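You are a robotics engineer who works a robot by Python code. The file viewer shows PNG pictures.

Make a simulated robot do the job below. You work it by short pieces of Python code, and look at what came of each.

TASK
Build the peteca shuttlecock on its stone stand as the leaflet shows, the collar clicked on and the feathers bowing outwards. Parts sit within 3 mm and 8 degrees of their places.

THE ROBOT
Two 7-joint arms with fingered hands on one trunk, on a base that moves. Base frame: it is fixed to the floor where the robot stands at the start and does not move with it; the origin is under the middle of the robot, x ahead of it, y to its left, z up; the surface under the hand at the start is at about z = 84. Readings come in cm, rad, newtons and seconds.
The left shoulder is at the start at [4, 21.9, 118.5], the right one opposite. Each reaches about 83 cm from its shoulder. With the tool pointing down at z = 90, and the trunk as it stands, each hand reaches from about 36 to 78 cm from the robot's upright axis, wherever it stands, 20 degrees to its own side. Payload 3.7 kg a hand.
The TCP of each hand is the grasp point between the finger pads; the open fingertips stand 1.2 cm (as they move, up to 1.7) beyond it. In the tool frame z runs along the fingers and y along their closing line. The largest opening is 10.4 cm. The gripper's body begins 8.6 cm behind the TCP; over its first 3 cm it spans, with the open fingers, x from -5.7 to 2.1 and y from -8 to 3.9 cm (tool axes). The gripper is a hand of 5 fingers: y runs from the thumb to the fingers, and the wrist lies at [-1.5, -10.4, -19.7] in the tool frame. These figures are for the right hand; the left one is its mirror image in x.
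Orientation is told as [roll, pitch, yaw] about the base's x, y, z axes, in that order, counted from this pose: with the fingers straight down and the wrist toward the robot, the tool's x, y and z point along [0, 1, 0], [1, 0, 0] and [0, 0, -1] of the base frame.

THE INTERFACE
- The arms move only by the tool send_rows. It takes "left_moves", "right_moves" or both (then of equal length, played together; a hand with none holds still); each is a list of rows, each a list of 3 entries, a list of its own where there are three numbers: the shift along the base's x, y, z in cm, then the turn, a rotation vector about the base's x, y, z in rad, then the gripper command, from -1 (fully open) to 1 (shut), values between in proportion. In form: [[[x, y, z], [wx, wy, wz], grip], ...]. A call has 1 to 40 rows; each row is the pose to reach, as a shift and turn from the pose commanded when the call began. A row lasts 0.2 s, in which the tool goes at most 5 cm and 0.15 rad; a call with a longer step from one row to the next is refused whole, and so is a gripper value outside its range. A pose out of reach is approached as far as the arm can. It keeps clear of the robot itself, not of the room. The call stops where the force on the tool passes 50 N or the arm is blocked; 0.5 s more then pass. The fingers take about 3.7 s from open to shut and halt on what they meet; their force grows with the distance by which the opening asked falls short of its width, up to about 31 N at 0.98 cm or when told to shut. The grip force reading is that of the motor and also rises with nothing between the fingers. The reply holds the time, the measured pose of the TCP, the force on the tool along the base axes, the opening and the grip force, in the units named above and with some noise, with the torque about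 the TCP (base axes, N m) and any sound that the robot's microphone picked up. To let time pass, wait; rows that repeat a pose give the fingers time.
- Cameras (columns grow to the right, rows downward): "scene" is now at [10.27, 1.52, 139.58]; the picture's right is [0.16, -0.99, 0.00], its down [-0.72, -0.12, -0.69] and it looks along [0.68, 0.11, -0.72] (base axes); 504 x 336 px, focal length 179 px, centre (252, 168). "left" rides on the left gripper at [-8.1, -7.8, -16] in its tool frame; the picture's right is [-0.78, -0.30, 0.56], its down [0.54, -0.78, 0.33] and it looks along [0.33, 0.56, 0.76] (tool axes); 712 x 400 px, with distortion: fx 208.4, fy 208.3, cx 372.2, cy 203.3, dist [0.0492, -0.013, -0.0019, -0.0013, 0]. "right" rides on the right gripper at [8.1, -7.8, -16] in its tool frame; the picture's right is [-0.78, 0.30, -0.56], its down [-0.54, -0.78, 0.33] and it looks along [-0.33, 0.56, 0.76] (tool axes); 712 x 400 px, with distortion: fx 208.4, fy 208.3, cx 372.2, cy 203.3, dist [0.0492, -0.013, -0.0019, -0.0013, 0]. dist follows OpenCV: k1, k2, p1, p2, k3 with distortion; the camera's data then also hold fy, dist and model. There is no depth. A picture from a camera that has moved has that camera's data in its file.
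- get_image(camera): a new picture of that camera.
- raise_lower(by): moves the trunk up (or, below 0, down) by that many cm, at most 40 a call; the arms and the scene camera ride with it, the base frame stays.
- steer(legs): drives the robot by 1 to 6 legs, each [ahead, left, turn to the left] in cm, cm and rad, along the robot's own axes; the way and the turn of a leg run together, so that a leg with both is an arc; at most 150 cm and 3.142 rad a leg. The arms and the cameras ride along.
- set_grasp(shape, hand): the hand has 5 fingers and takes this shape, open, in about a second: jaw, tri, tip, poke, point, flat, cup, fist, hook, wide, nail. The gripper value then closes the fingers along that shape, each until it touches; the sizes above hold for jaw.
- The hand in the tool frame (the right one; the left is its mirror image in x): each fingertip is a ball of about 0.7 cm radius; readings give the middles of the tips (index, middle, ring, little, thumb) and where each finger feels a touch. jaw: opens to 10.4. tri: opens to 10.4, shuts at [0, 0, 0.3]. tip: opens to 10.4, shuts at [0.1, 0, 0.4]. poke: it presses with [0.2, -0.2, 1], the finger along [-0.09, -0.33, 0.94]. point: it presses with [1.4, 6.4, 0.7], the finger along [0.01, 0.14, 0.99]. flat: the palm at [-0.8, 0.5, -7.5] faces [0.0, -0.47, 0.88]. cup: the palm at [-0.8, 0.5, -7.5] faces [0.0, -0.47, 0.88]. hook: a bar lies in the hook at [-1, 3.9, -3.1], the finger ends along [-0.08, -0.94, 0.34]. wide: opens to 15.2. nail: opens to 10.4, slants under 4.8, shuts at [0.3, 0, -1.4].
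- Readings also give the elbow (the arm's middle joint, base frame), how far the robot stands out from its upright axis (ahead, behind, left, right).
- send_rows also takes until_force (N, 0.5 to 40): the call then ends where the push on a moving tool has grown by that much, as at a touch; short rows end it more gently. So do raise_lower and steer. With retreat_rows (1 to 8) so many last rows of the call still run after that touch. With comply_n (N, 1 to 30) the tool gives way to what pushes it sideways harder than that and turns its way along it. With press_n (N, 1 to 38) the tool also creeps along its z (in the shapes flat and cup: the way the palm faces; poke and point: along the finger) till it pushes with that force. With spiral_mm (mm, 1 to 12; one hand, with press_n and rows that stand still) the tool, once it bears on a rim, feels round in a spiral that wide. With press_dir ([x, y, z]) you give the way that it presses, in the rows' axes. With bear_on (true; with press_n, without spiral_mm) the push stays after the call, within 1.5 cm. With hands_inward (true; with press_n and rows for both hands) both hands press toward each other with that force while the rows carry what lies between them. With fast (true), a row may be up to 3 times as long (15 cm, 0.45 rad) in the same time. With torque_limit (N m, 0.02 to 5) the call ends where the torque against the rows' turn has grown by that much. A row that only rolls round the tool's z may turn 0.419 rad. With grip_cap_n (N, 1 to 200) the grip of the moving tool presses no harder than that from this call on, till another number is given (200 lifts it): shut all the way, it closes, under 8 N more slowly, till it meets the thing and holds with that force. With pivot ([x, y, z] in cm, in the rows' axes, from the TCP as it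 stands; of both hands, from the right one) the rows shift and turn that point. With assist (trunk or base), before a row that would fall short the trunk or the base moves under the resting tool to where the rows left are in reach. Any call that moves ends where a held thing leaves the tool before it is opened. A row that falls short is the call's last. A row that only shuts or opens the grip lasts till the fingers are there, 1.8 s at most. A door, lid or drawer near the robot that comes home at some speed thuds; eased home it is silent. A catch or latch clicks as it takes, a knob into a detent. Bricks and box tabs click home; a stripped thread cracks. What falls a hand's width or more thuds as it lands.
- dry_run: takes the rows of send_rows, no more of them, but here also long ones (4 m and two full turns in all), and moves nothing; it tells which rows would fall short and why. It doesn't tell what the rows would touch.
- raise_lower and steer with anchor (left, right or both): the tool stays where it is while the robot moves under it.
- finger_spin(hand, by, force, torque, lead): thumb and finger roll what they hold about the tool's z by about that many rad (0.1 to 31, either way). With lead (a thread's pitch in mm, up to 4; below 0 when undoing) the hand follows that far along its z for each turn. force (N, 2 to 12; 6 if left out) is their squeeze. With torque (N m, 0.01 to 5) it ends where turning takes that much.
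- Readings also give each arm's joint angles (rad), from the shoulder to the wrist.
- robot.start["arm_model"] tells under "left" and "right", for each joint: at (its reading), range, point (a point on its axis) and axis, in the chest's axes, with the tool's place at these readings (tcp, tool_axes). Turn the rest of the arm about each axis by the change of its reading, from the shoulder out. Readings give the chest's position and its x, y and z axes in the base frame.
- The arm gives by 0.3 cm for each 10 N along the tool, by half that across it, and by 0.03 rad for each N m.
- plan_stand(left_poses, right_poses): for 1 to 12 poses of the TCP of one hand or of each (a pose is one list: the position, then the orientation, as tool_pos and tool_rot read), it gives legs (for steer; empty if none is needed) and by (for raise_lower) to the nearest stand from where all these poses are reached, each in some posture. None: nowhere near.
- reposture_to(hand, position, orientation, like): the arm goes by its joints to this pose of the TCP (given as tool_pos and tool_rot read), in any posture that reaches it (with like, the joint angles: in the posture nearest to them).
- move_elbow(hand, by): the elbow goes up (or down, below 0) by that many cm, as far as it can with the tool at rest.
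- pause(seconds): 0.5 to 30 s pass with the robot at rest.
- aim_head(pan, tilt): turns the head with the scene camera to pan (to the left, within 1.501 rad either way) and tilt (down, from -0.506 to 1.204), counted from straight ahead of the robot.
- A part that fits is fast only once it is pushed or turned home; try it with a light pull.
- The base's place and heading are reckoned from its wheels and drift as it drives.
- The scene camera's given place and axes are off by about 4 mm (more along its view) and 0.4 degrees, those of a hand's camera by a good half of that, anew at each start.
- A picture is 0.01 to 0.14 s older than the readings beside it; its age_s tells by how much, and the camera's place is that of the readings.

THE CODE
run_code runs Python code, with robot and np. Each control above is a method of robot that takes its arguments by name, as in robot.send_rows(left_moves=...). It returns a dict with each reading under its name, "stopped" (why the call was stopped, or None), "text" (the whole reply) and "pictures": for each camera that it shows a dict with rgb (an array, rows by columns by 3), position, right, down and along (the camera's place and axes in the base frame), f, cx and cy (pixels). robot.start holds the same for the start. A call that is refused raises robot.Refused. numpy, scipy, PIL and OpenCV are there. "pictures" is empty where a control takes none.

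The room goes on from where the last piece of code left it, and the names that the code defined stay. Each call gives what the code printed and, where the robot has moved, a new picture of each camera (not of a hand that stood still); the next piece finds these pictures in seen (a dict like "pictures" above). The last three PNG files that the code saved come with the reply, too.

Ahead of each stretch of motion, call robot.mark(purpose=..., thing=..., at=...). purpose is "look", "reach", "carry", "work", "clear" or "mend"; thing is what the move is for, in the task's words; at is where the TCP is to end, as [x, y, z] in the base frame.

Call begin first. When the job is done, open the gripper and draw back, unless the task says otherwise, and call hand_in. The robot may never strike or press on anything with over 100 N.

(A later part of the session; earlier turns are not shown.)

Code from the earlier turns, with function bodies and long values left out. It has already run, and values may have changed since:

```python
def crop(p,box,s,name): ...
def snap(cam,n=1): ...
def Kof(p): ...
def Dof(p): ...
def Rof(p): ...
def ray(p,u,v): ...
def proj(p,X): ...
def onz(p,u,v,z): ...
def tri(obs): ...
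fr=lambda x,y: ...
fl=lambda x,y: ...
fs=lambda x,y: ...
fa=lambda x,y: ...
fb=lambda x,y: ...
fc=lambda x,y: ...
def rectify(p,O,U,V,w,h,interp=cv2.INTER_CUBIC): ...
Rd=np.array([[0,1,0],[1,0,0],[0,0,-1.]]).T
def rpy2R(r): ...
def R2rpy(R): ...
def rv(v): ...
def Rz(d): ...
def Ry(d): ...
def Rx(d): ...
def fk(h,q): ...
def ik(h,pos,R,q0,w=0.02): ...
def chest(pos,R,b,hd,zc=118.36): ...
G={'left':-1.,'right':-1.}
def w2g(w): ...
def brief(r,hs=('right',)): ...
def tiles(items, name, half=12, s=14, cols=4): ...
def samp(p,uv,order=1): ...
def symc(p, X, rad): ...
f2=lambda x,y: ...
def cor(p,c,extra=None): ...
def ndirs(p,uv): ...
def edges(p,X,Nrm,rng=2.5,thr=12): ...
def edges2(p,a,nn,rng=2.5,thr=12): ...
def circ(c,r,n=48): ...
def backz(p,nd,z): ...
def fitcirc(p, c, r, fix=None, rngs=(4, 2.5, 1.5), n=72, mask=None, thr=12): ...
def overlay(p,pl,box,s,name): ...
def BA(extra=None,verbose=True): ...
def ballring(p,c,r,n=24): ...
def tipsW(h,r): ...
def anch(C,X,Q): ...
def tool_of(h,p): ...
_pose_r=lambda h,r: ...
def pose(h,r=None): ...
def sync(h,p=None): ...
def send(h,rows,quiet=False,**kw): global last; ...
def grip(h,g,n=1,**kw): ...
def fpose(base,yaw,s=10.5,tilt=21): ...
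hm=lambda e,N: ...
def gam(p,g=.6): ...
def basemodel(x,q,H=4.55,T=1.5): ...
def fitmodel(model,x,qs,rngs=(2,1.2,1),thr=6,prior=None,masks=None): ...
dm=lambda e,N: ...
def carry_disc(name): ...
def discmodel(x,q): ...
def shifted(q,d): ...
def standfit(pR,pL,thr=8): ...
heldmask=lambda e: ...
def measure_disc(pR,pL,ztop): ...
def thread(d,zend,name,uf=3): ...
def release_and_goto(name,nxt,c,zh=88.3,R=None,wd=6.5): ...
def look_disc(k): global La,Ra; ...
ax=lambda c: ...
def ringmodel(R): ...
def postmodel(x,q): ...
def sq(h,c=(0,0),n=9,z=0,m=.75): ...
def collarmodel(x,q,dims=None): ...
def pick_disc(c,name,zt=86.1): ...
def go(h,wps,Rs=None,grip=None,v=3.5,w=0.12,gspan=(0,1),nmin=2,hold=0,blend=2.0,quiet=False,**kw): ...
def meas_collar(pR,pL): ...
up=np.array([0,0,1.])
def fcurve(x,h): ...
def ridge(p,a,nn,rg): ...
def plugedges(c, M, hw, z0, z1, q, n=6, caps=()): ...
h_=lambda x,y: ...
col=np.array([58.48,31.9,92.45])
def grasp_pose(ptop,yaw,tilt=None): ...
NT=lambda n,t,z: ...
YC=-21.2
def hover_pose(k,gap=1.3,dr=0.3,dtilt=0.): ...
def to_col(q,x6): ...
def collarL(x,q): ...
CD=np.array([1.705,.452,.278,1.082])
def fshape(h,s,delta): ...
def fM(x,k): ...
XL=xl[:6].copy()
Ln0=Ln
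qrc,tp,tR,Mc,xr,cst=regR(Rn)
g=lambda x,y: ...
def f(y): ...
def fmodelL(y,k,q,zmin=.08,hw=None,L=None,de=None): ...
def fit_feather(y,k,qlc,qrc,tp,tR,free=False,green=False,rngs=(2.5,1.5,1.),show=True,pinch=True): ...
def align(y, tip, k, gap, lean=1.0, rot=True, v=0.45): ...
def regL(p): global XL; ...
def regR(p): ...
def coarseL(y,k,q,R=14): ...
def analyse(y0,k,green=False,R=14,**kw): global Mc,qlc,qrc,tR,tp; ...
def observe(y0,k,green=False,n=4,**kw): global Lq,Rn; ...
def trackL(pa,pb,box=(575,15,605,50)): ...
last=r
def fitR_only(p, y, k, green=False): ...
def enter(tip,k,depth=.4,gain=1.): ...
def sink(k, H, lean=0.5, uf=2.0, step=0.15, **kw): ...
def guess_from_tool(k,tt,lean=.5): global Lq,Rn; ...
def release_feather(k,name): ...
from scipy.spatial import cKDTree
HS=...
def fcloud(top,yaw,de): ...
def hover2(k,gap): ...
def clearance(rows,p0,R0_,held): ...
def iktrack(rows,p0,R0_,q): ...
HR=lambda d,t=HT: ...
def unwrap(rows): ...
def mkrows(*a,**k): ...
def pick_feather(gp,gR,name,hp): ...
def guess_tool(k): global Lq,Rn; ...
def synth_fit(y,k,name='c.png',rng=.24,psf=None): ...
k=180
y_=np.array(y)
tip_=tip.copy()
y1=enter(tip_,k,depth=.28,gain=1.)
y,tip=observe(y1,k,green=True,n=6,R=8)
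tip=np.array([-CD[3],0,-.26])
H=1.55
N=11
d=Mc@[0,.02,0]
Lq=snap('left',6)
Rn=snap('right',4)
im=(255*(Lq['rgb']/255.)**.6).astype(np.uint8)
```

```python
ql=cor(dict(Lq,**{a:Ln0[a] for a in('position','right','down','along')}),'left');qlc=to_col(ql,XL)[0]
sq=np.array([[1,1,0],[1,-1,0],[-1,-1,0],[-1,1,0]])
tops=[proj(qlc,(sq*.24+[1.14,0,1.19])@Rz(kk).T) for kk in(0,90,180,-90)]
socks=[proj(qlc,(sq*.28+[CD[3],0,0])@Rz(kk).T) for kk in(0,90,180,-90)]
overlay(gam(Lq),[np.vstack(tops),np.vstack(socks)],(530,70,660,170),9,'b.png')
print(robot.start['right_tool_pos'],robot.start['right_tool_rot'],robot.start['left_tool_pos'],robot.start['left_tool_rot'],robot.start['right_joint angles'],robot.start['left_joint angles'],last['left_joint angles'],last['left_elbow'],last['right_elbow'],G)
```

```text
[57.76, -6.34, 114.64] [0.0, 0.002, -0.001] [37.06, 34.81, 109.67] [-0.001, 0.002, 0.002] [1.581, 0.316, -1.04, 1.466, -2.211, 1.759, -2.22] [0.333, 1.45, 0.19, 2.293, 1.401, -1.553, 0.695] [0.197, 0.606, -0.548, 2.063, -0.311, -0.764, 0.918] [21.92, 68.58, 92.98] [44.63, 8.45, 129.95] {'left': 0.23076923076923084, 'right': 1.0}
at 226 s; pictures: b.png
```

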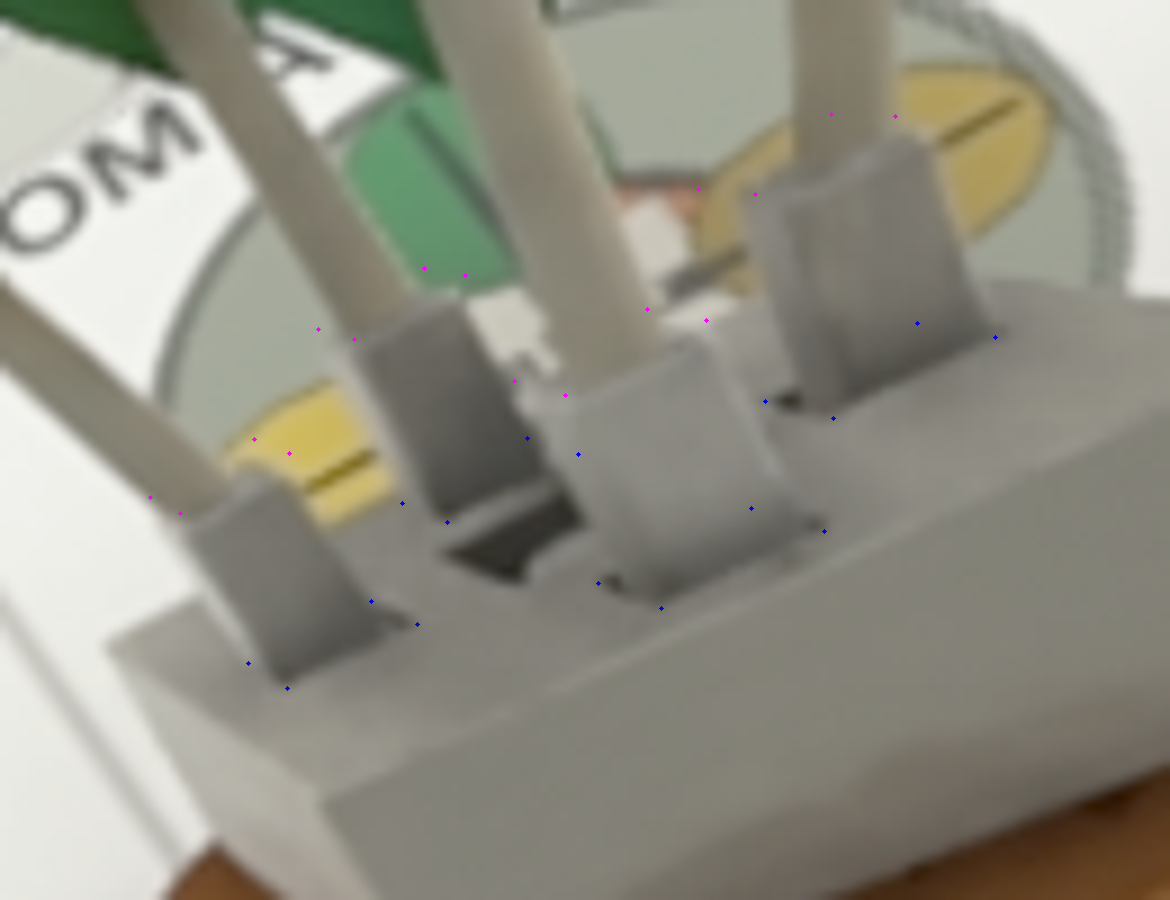

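```python
w1,w2,RR=release_feather(180,'green feather')
placed=[-90,90,0,180]
p0,R0_=pose('right');a=Mc@Rz(180)@[1,0,0]
w2b=w2+1.5*(np.sin(.45)*a+np.cos(.45)*up);pe=NT(36,30,117)
rows=mkrows('right',[w1,w2b,pe],[RR,RR,RR],w2g(3.2),2.2,.14,(0,1),2,0,.8)
clearance(rows[5:],p0,R0_,False)
robot.mark(purpose='clear',thing='green feather',at=list(map(float,pe)))
r=go('right',[w1,w2b,pe],[RR,RR,RR],-1.,v=2.2,gspan=(.5,1),blend=.8);assert not r['stopped']
Lq=snap('left',6);Rn=snap('right',4);S=snap('scene',6)
crop(Lq,(400,0,712,300),3.3,'b.png');crop(S,(205,110,335,235),8,'a.png');crop(Lq,(520,50,712,200),6,'c.png')
```

```text
3.18 None
12 rows {'leaf': (28.8, 0.0, 99.0, 0.0), 'left': (9.2, 0.0, 99.0, 0.0), 'stack': (19.1, 0.0, 99.0, 0.0), 'placed-90': (8.4, 2.0, 99.0, 0.0), 'placed90': (9.8, 0.0, 99.0, 0.0), 'placed0': (13.2, 0.0, 99.0, 0.0), 'placed180': (3.7, 0.0, 99.0, 0.0)}
clock: 232.8
right_tool_pos: [44.14, 15.61, 116.9]
right_tool_rot: [0.024, 0.306, 2.751]
right_ft_force: [-0.7, -0.2, -0.9]
right_torque: [0.02, 0.01, 0.0]
right_width: 9.82
right_grasp_force: 0.1
right_fingertips: [[0.89, 5.67, 0.37], [-0.85, 5.88, 0.33], [-2.48, -0.72, -5.49], [-3.63, -0.74, -6.22], [0.04, -5.91, 0.17]]
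right_joint angles: [2.288, 0.651, -1.794, 1.85, -0.632, 1.665, 1.581]
right joints allow a turn about the tool's z of: [1.571, -3.142]
at 233 s; pictures: scene, right, b.png, a.png, c.png
```

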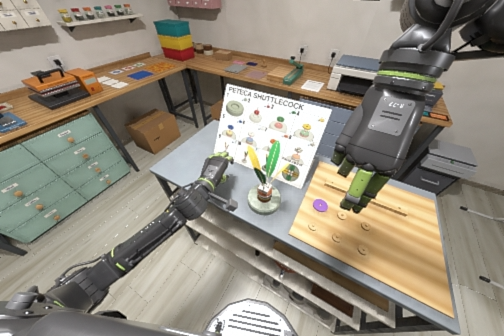

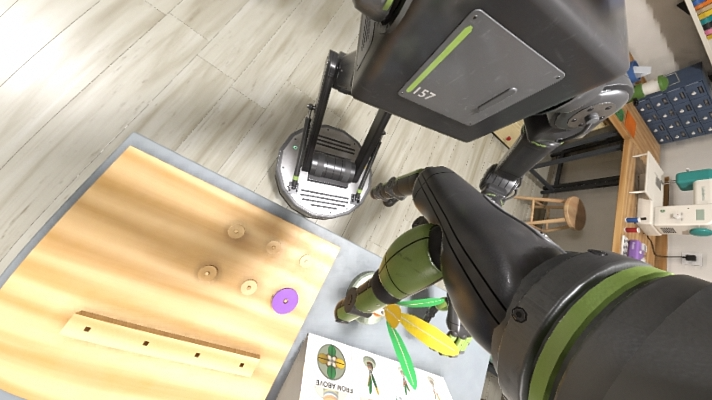

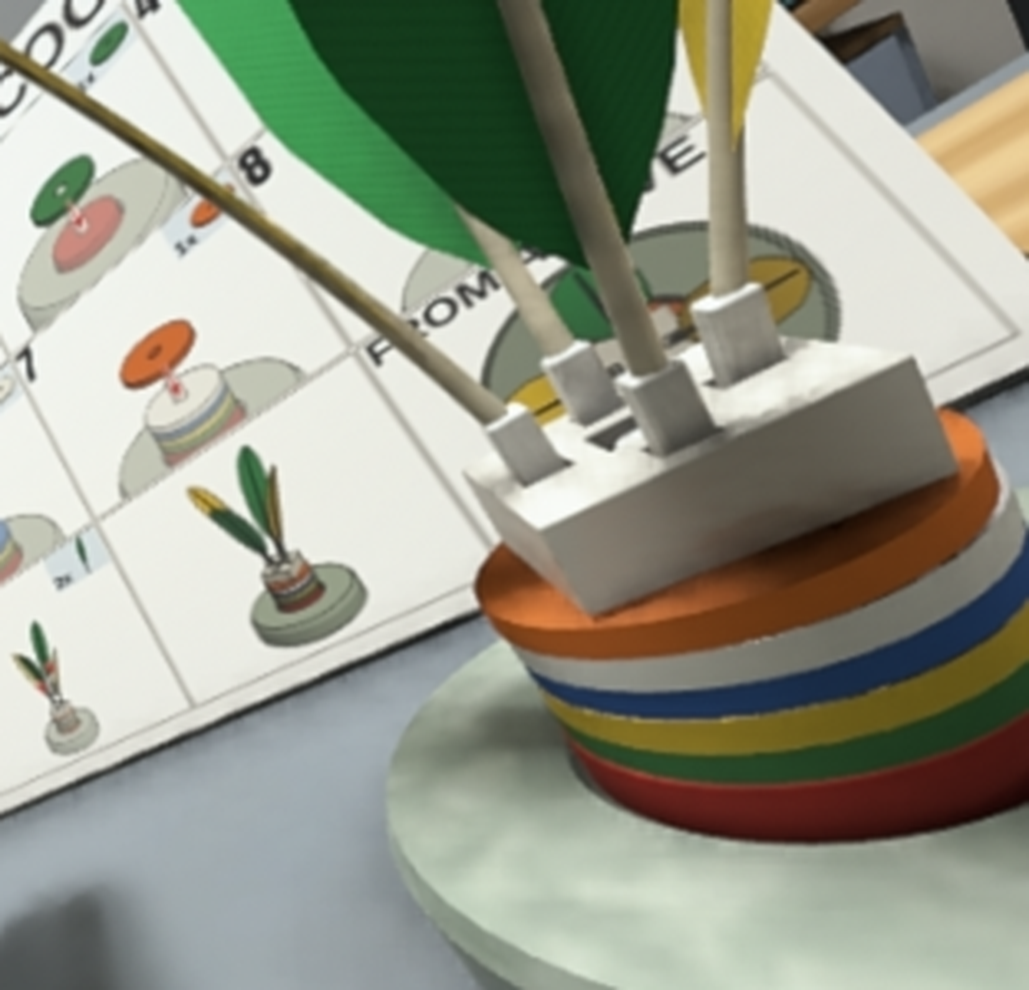

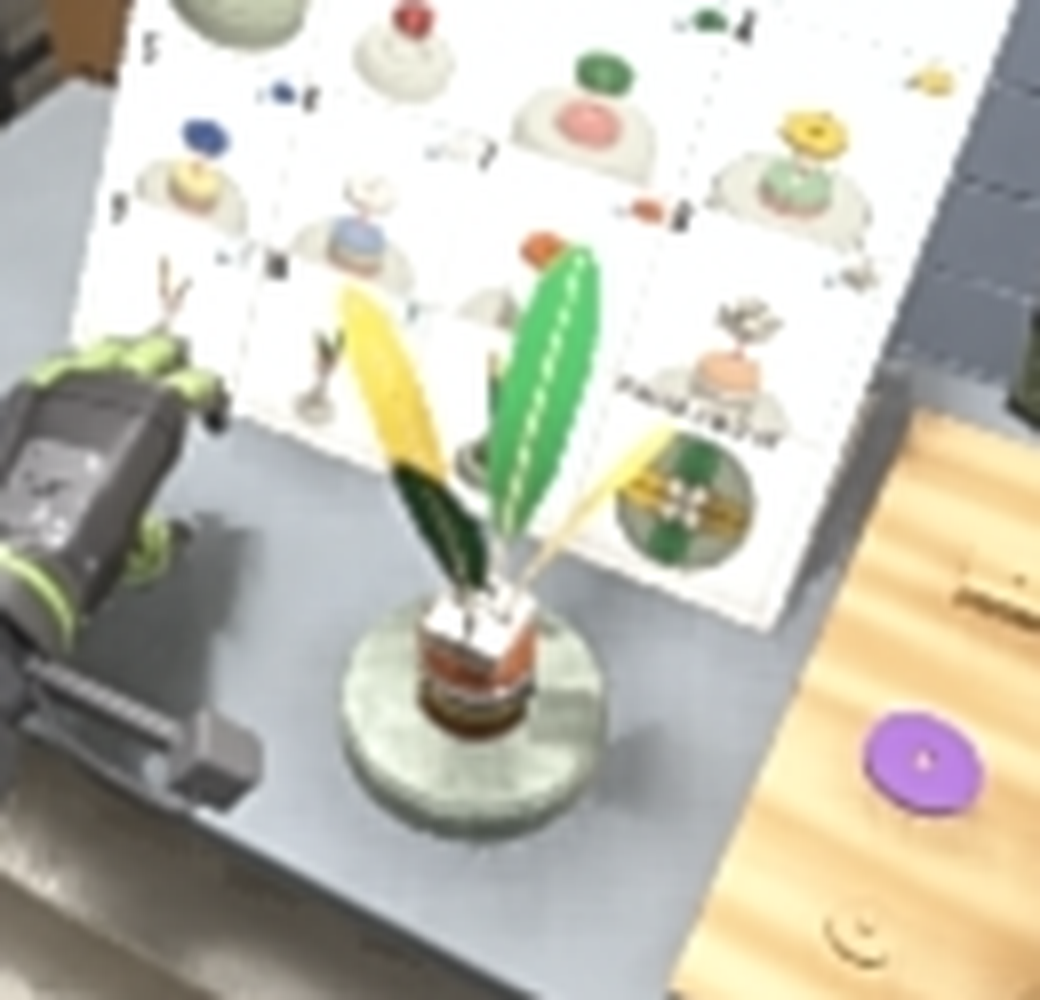

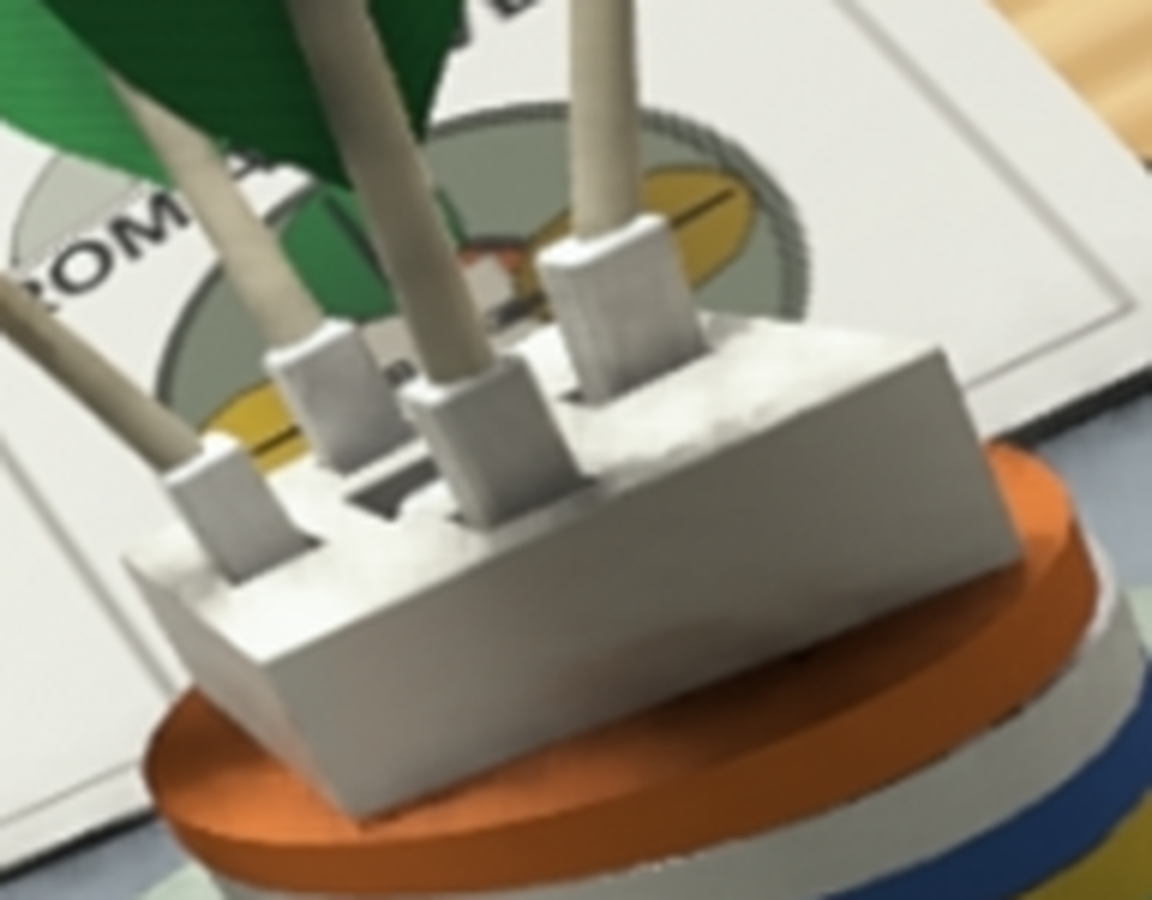

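```python
pl=np.array([48.2,64.4,109.7]);p0,R0_=pose('left')
rows=mkrows('left',[pl],[Rd],-1.,3.,.12,(.3,1),2,0,2.)
P=np.vstack([fcloud(col+Rz(YC+kk)@[1.17,0,1.18],YC+kk,3) for kk in placed]);T=cKDTree(P);HL=HS*[-1,1,1,1]
ds=[round(float((T.query(HL[:,:3]@(rv(r[1])@R0_).T+p0+r[0])[0]-HL[:,3]).min()),1) for r in rows];print(ds)
assert min(ds)>2.5
robot.mark(purpose='clear',thing='peteca shuttlecock',at=list(map(float,pl)))
r=go('left',[pl],[Rd],-1.,v=3.,w=.12,gspan=(.3,1));assert not r['stopped']
Lq=snap('left',6);S=snap('scene',6)
c=proj(cor(Lq,'left'),np.array([col+[0,0,3]]))[0];print(c)
crop(Lq,(int(c[0]-80),int(c[1]-70),int(c[0]+80),int(c[1]+70)),6,'b.png');crop(S,(195,75,455,300),4,'a.png')
```

```text
[9.0, 9.2, 9.8, 11.0, 12.7, 14.5, 16.1, 17.8, 19.7, 21.7, 23.7, 25.2, 25.9]
clock: 236.5
left_tool_pos: [48.15, 64.12, 109.98]
left_tool_rot: [0.002, -0.001, -0.008]
left_ft_force: [0.4, -0.1, 1.5]
left_torque: [0.01, -0.02, 0.0]
left_width: 10.09
left_grasp_force: 0.1
left_fingertips: [[-0.65, 5.72, 0.31], [1.07, 5.91, 0.46], [2.83, 6.0, -0.02], [4.23, 5.45, -1.82], [0.01, -5.93, 0.08]]
left_joint angles: [0.379, 1.442, 0.145, 2.295, 1.395, -1.557, 0.691]
left joints allow a turn about the tool's z of: [3.491, 0.0]
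[626.992  57.182]
at 237 s; pictures: scene, left, b.png, a.png
```

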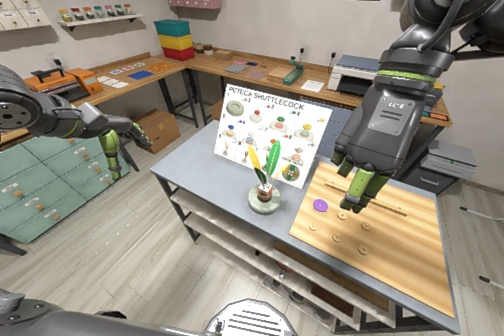

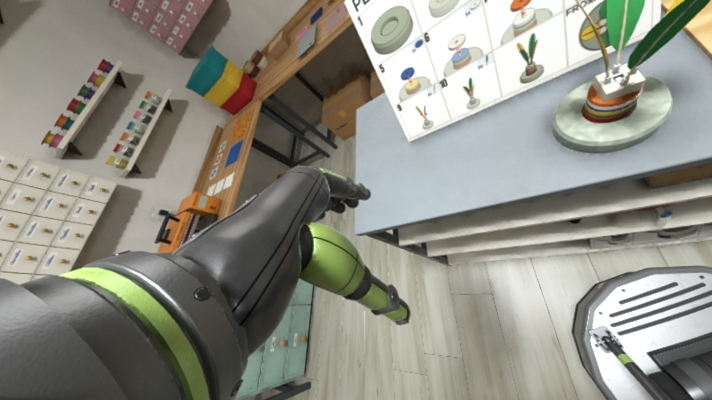

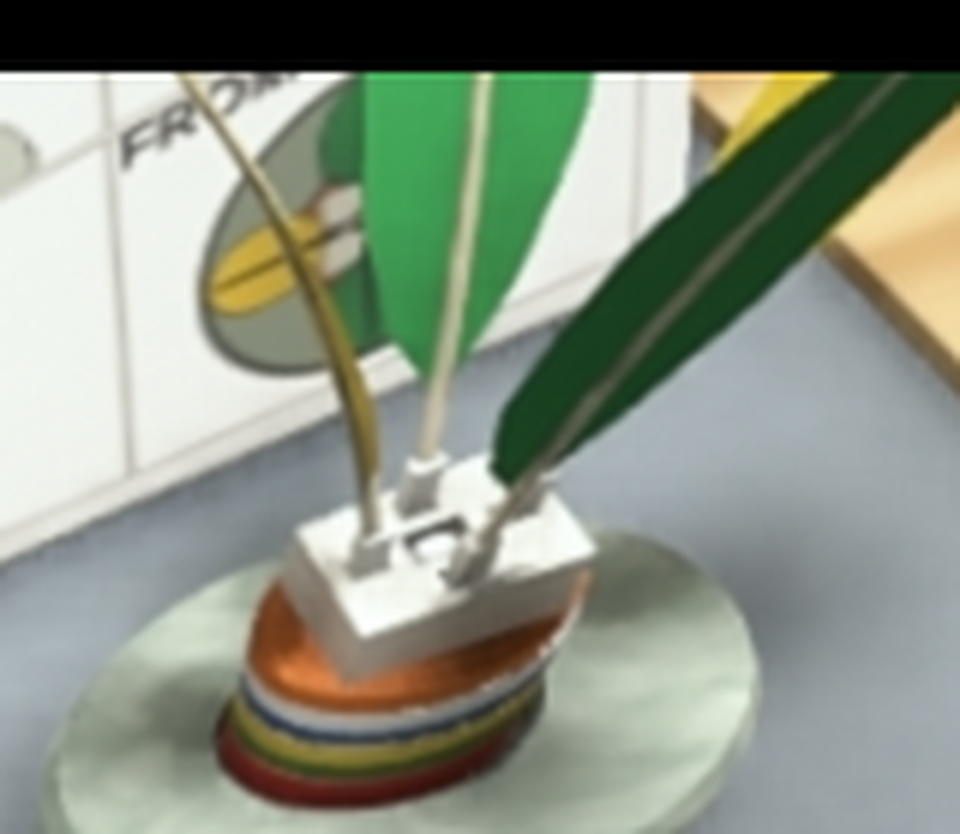

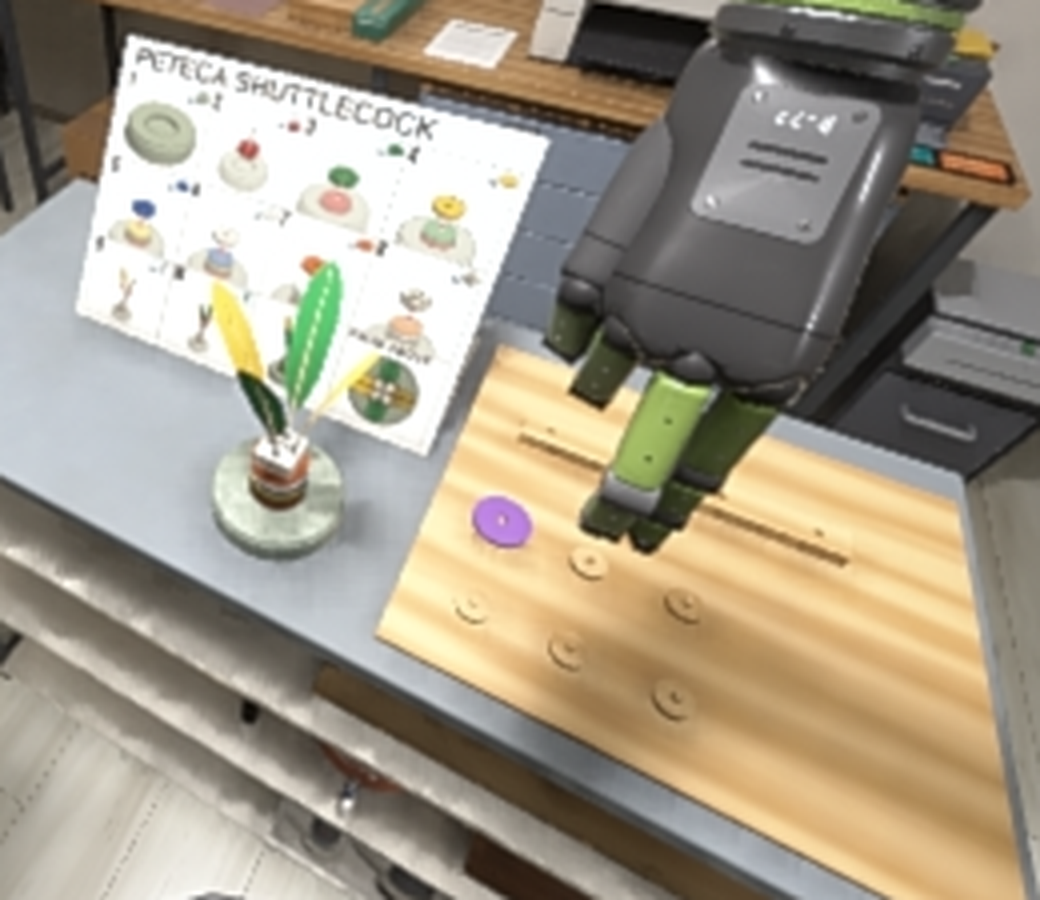

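Request:
hand_in()

```text
Handed in.
```

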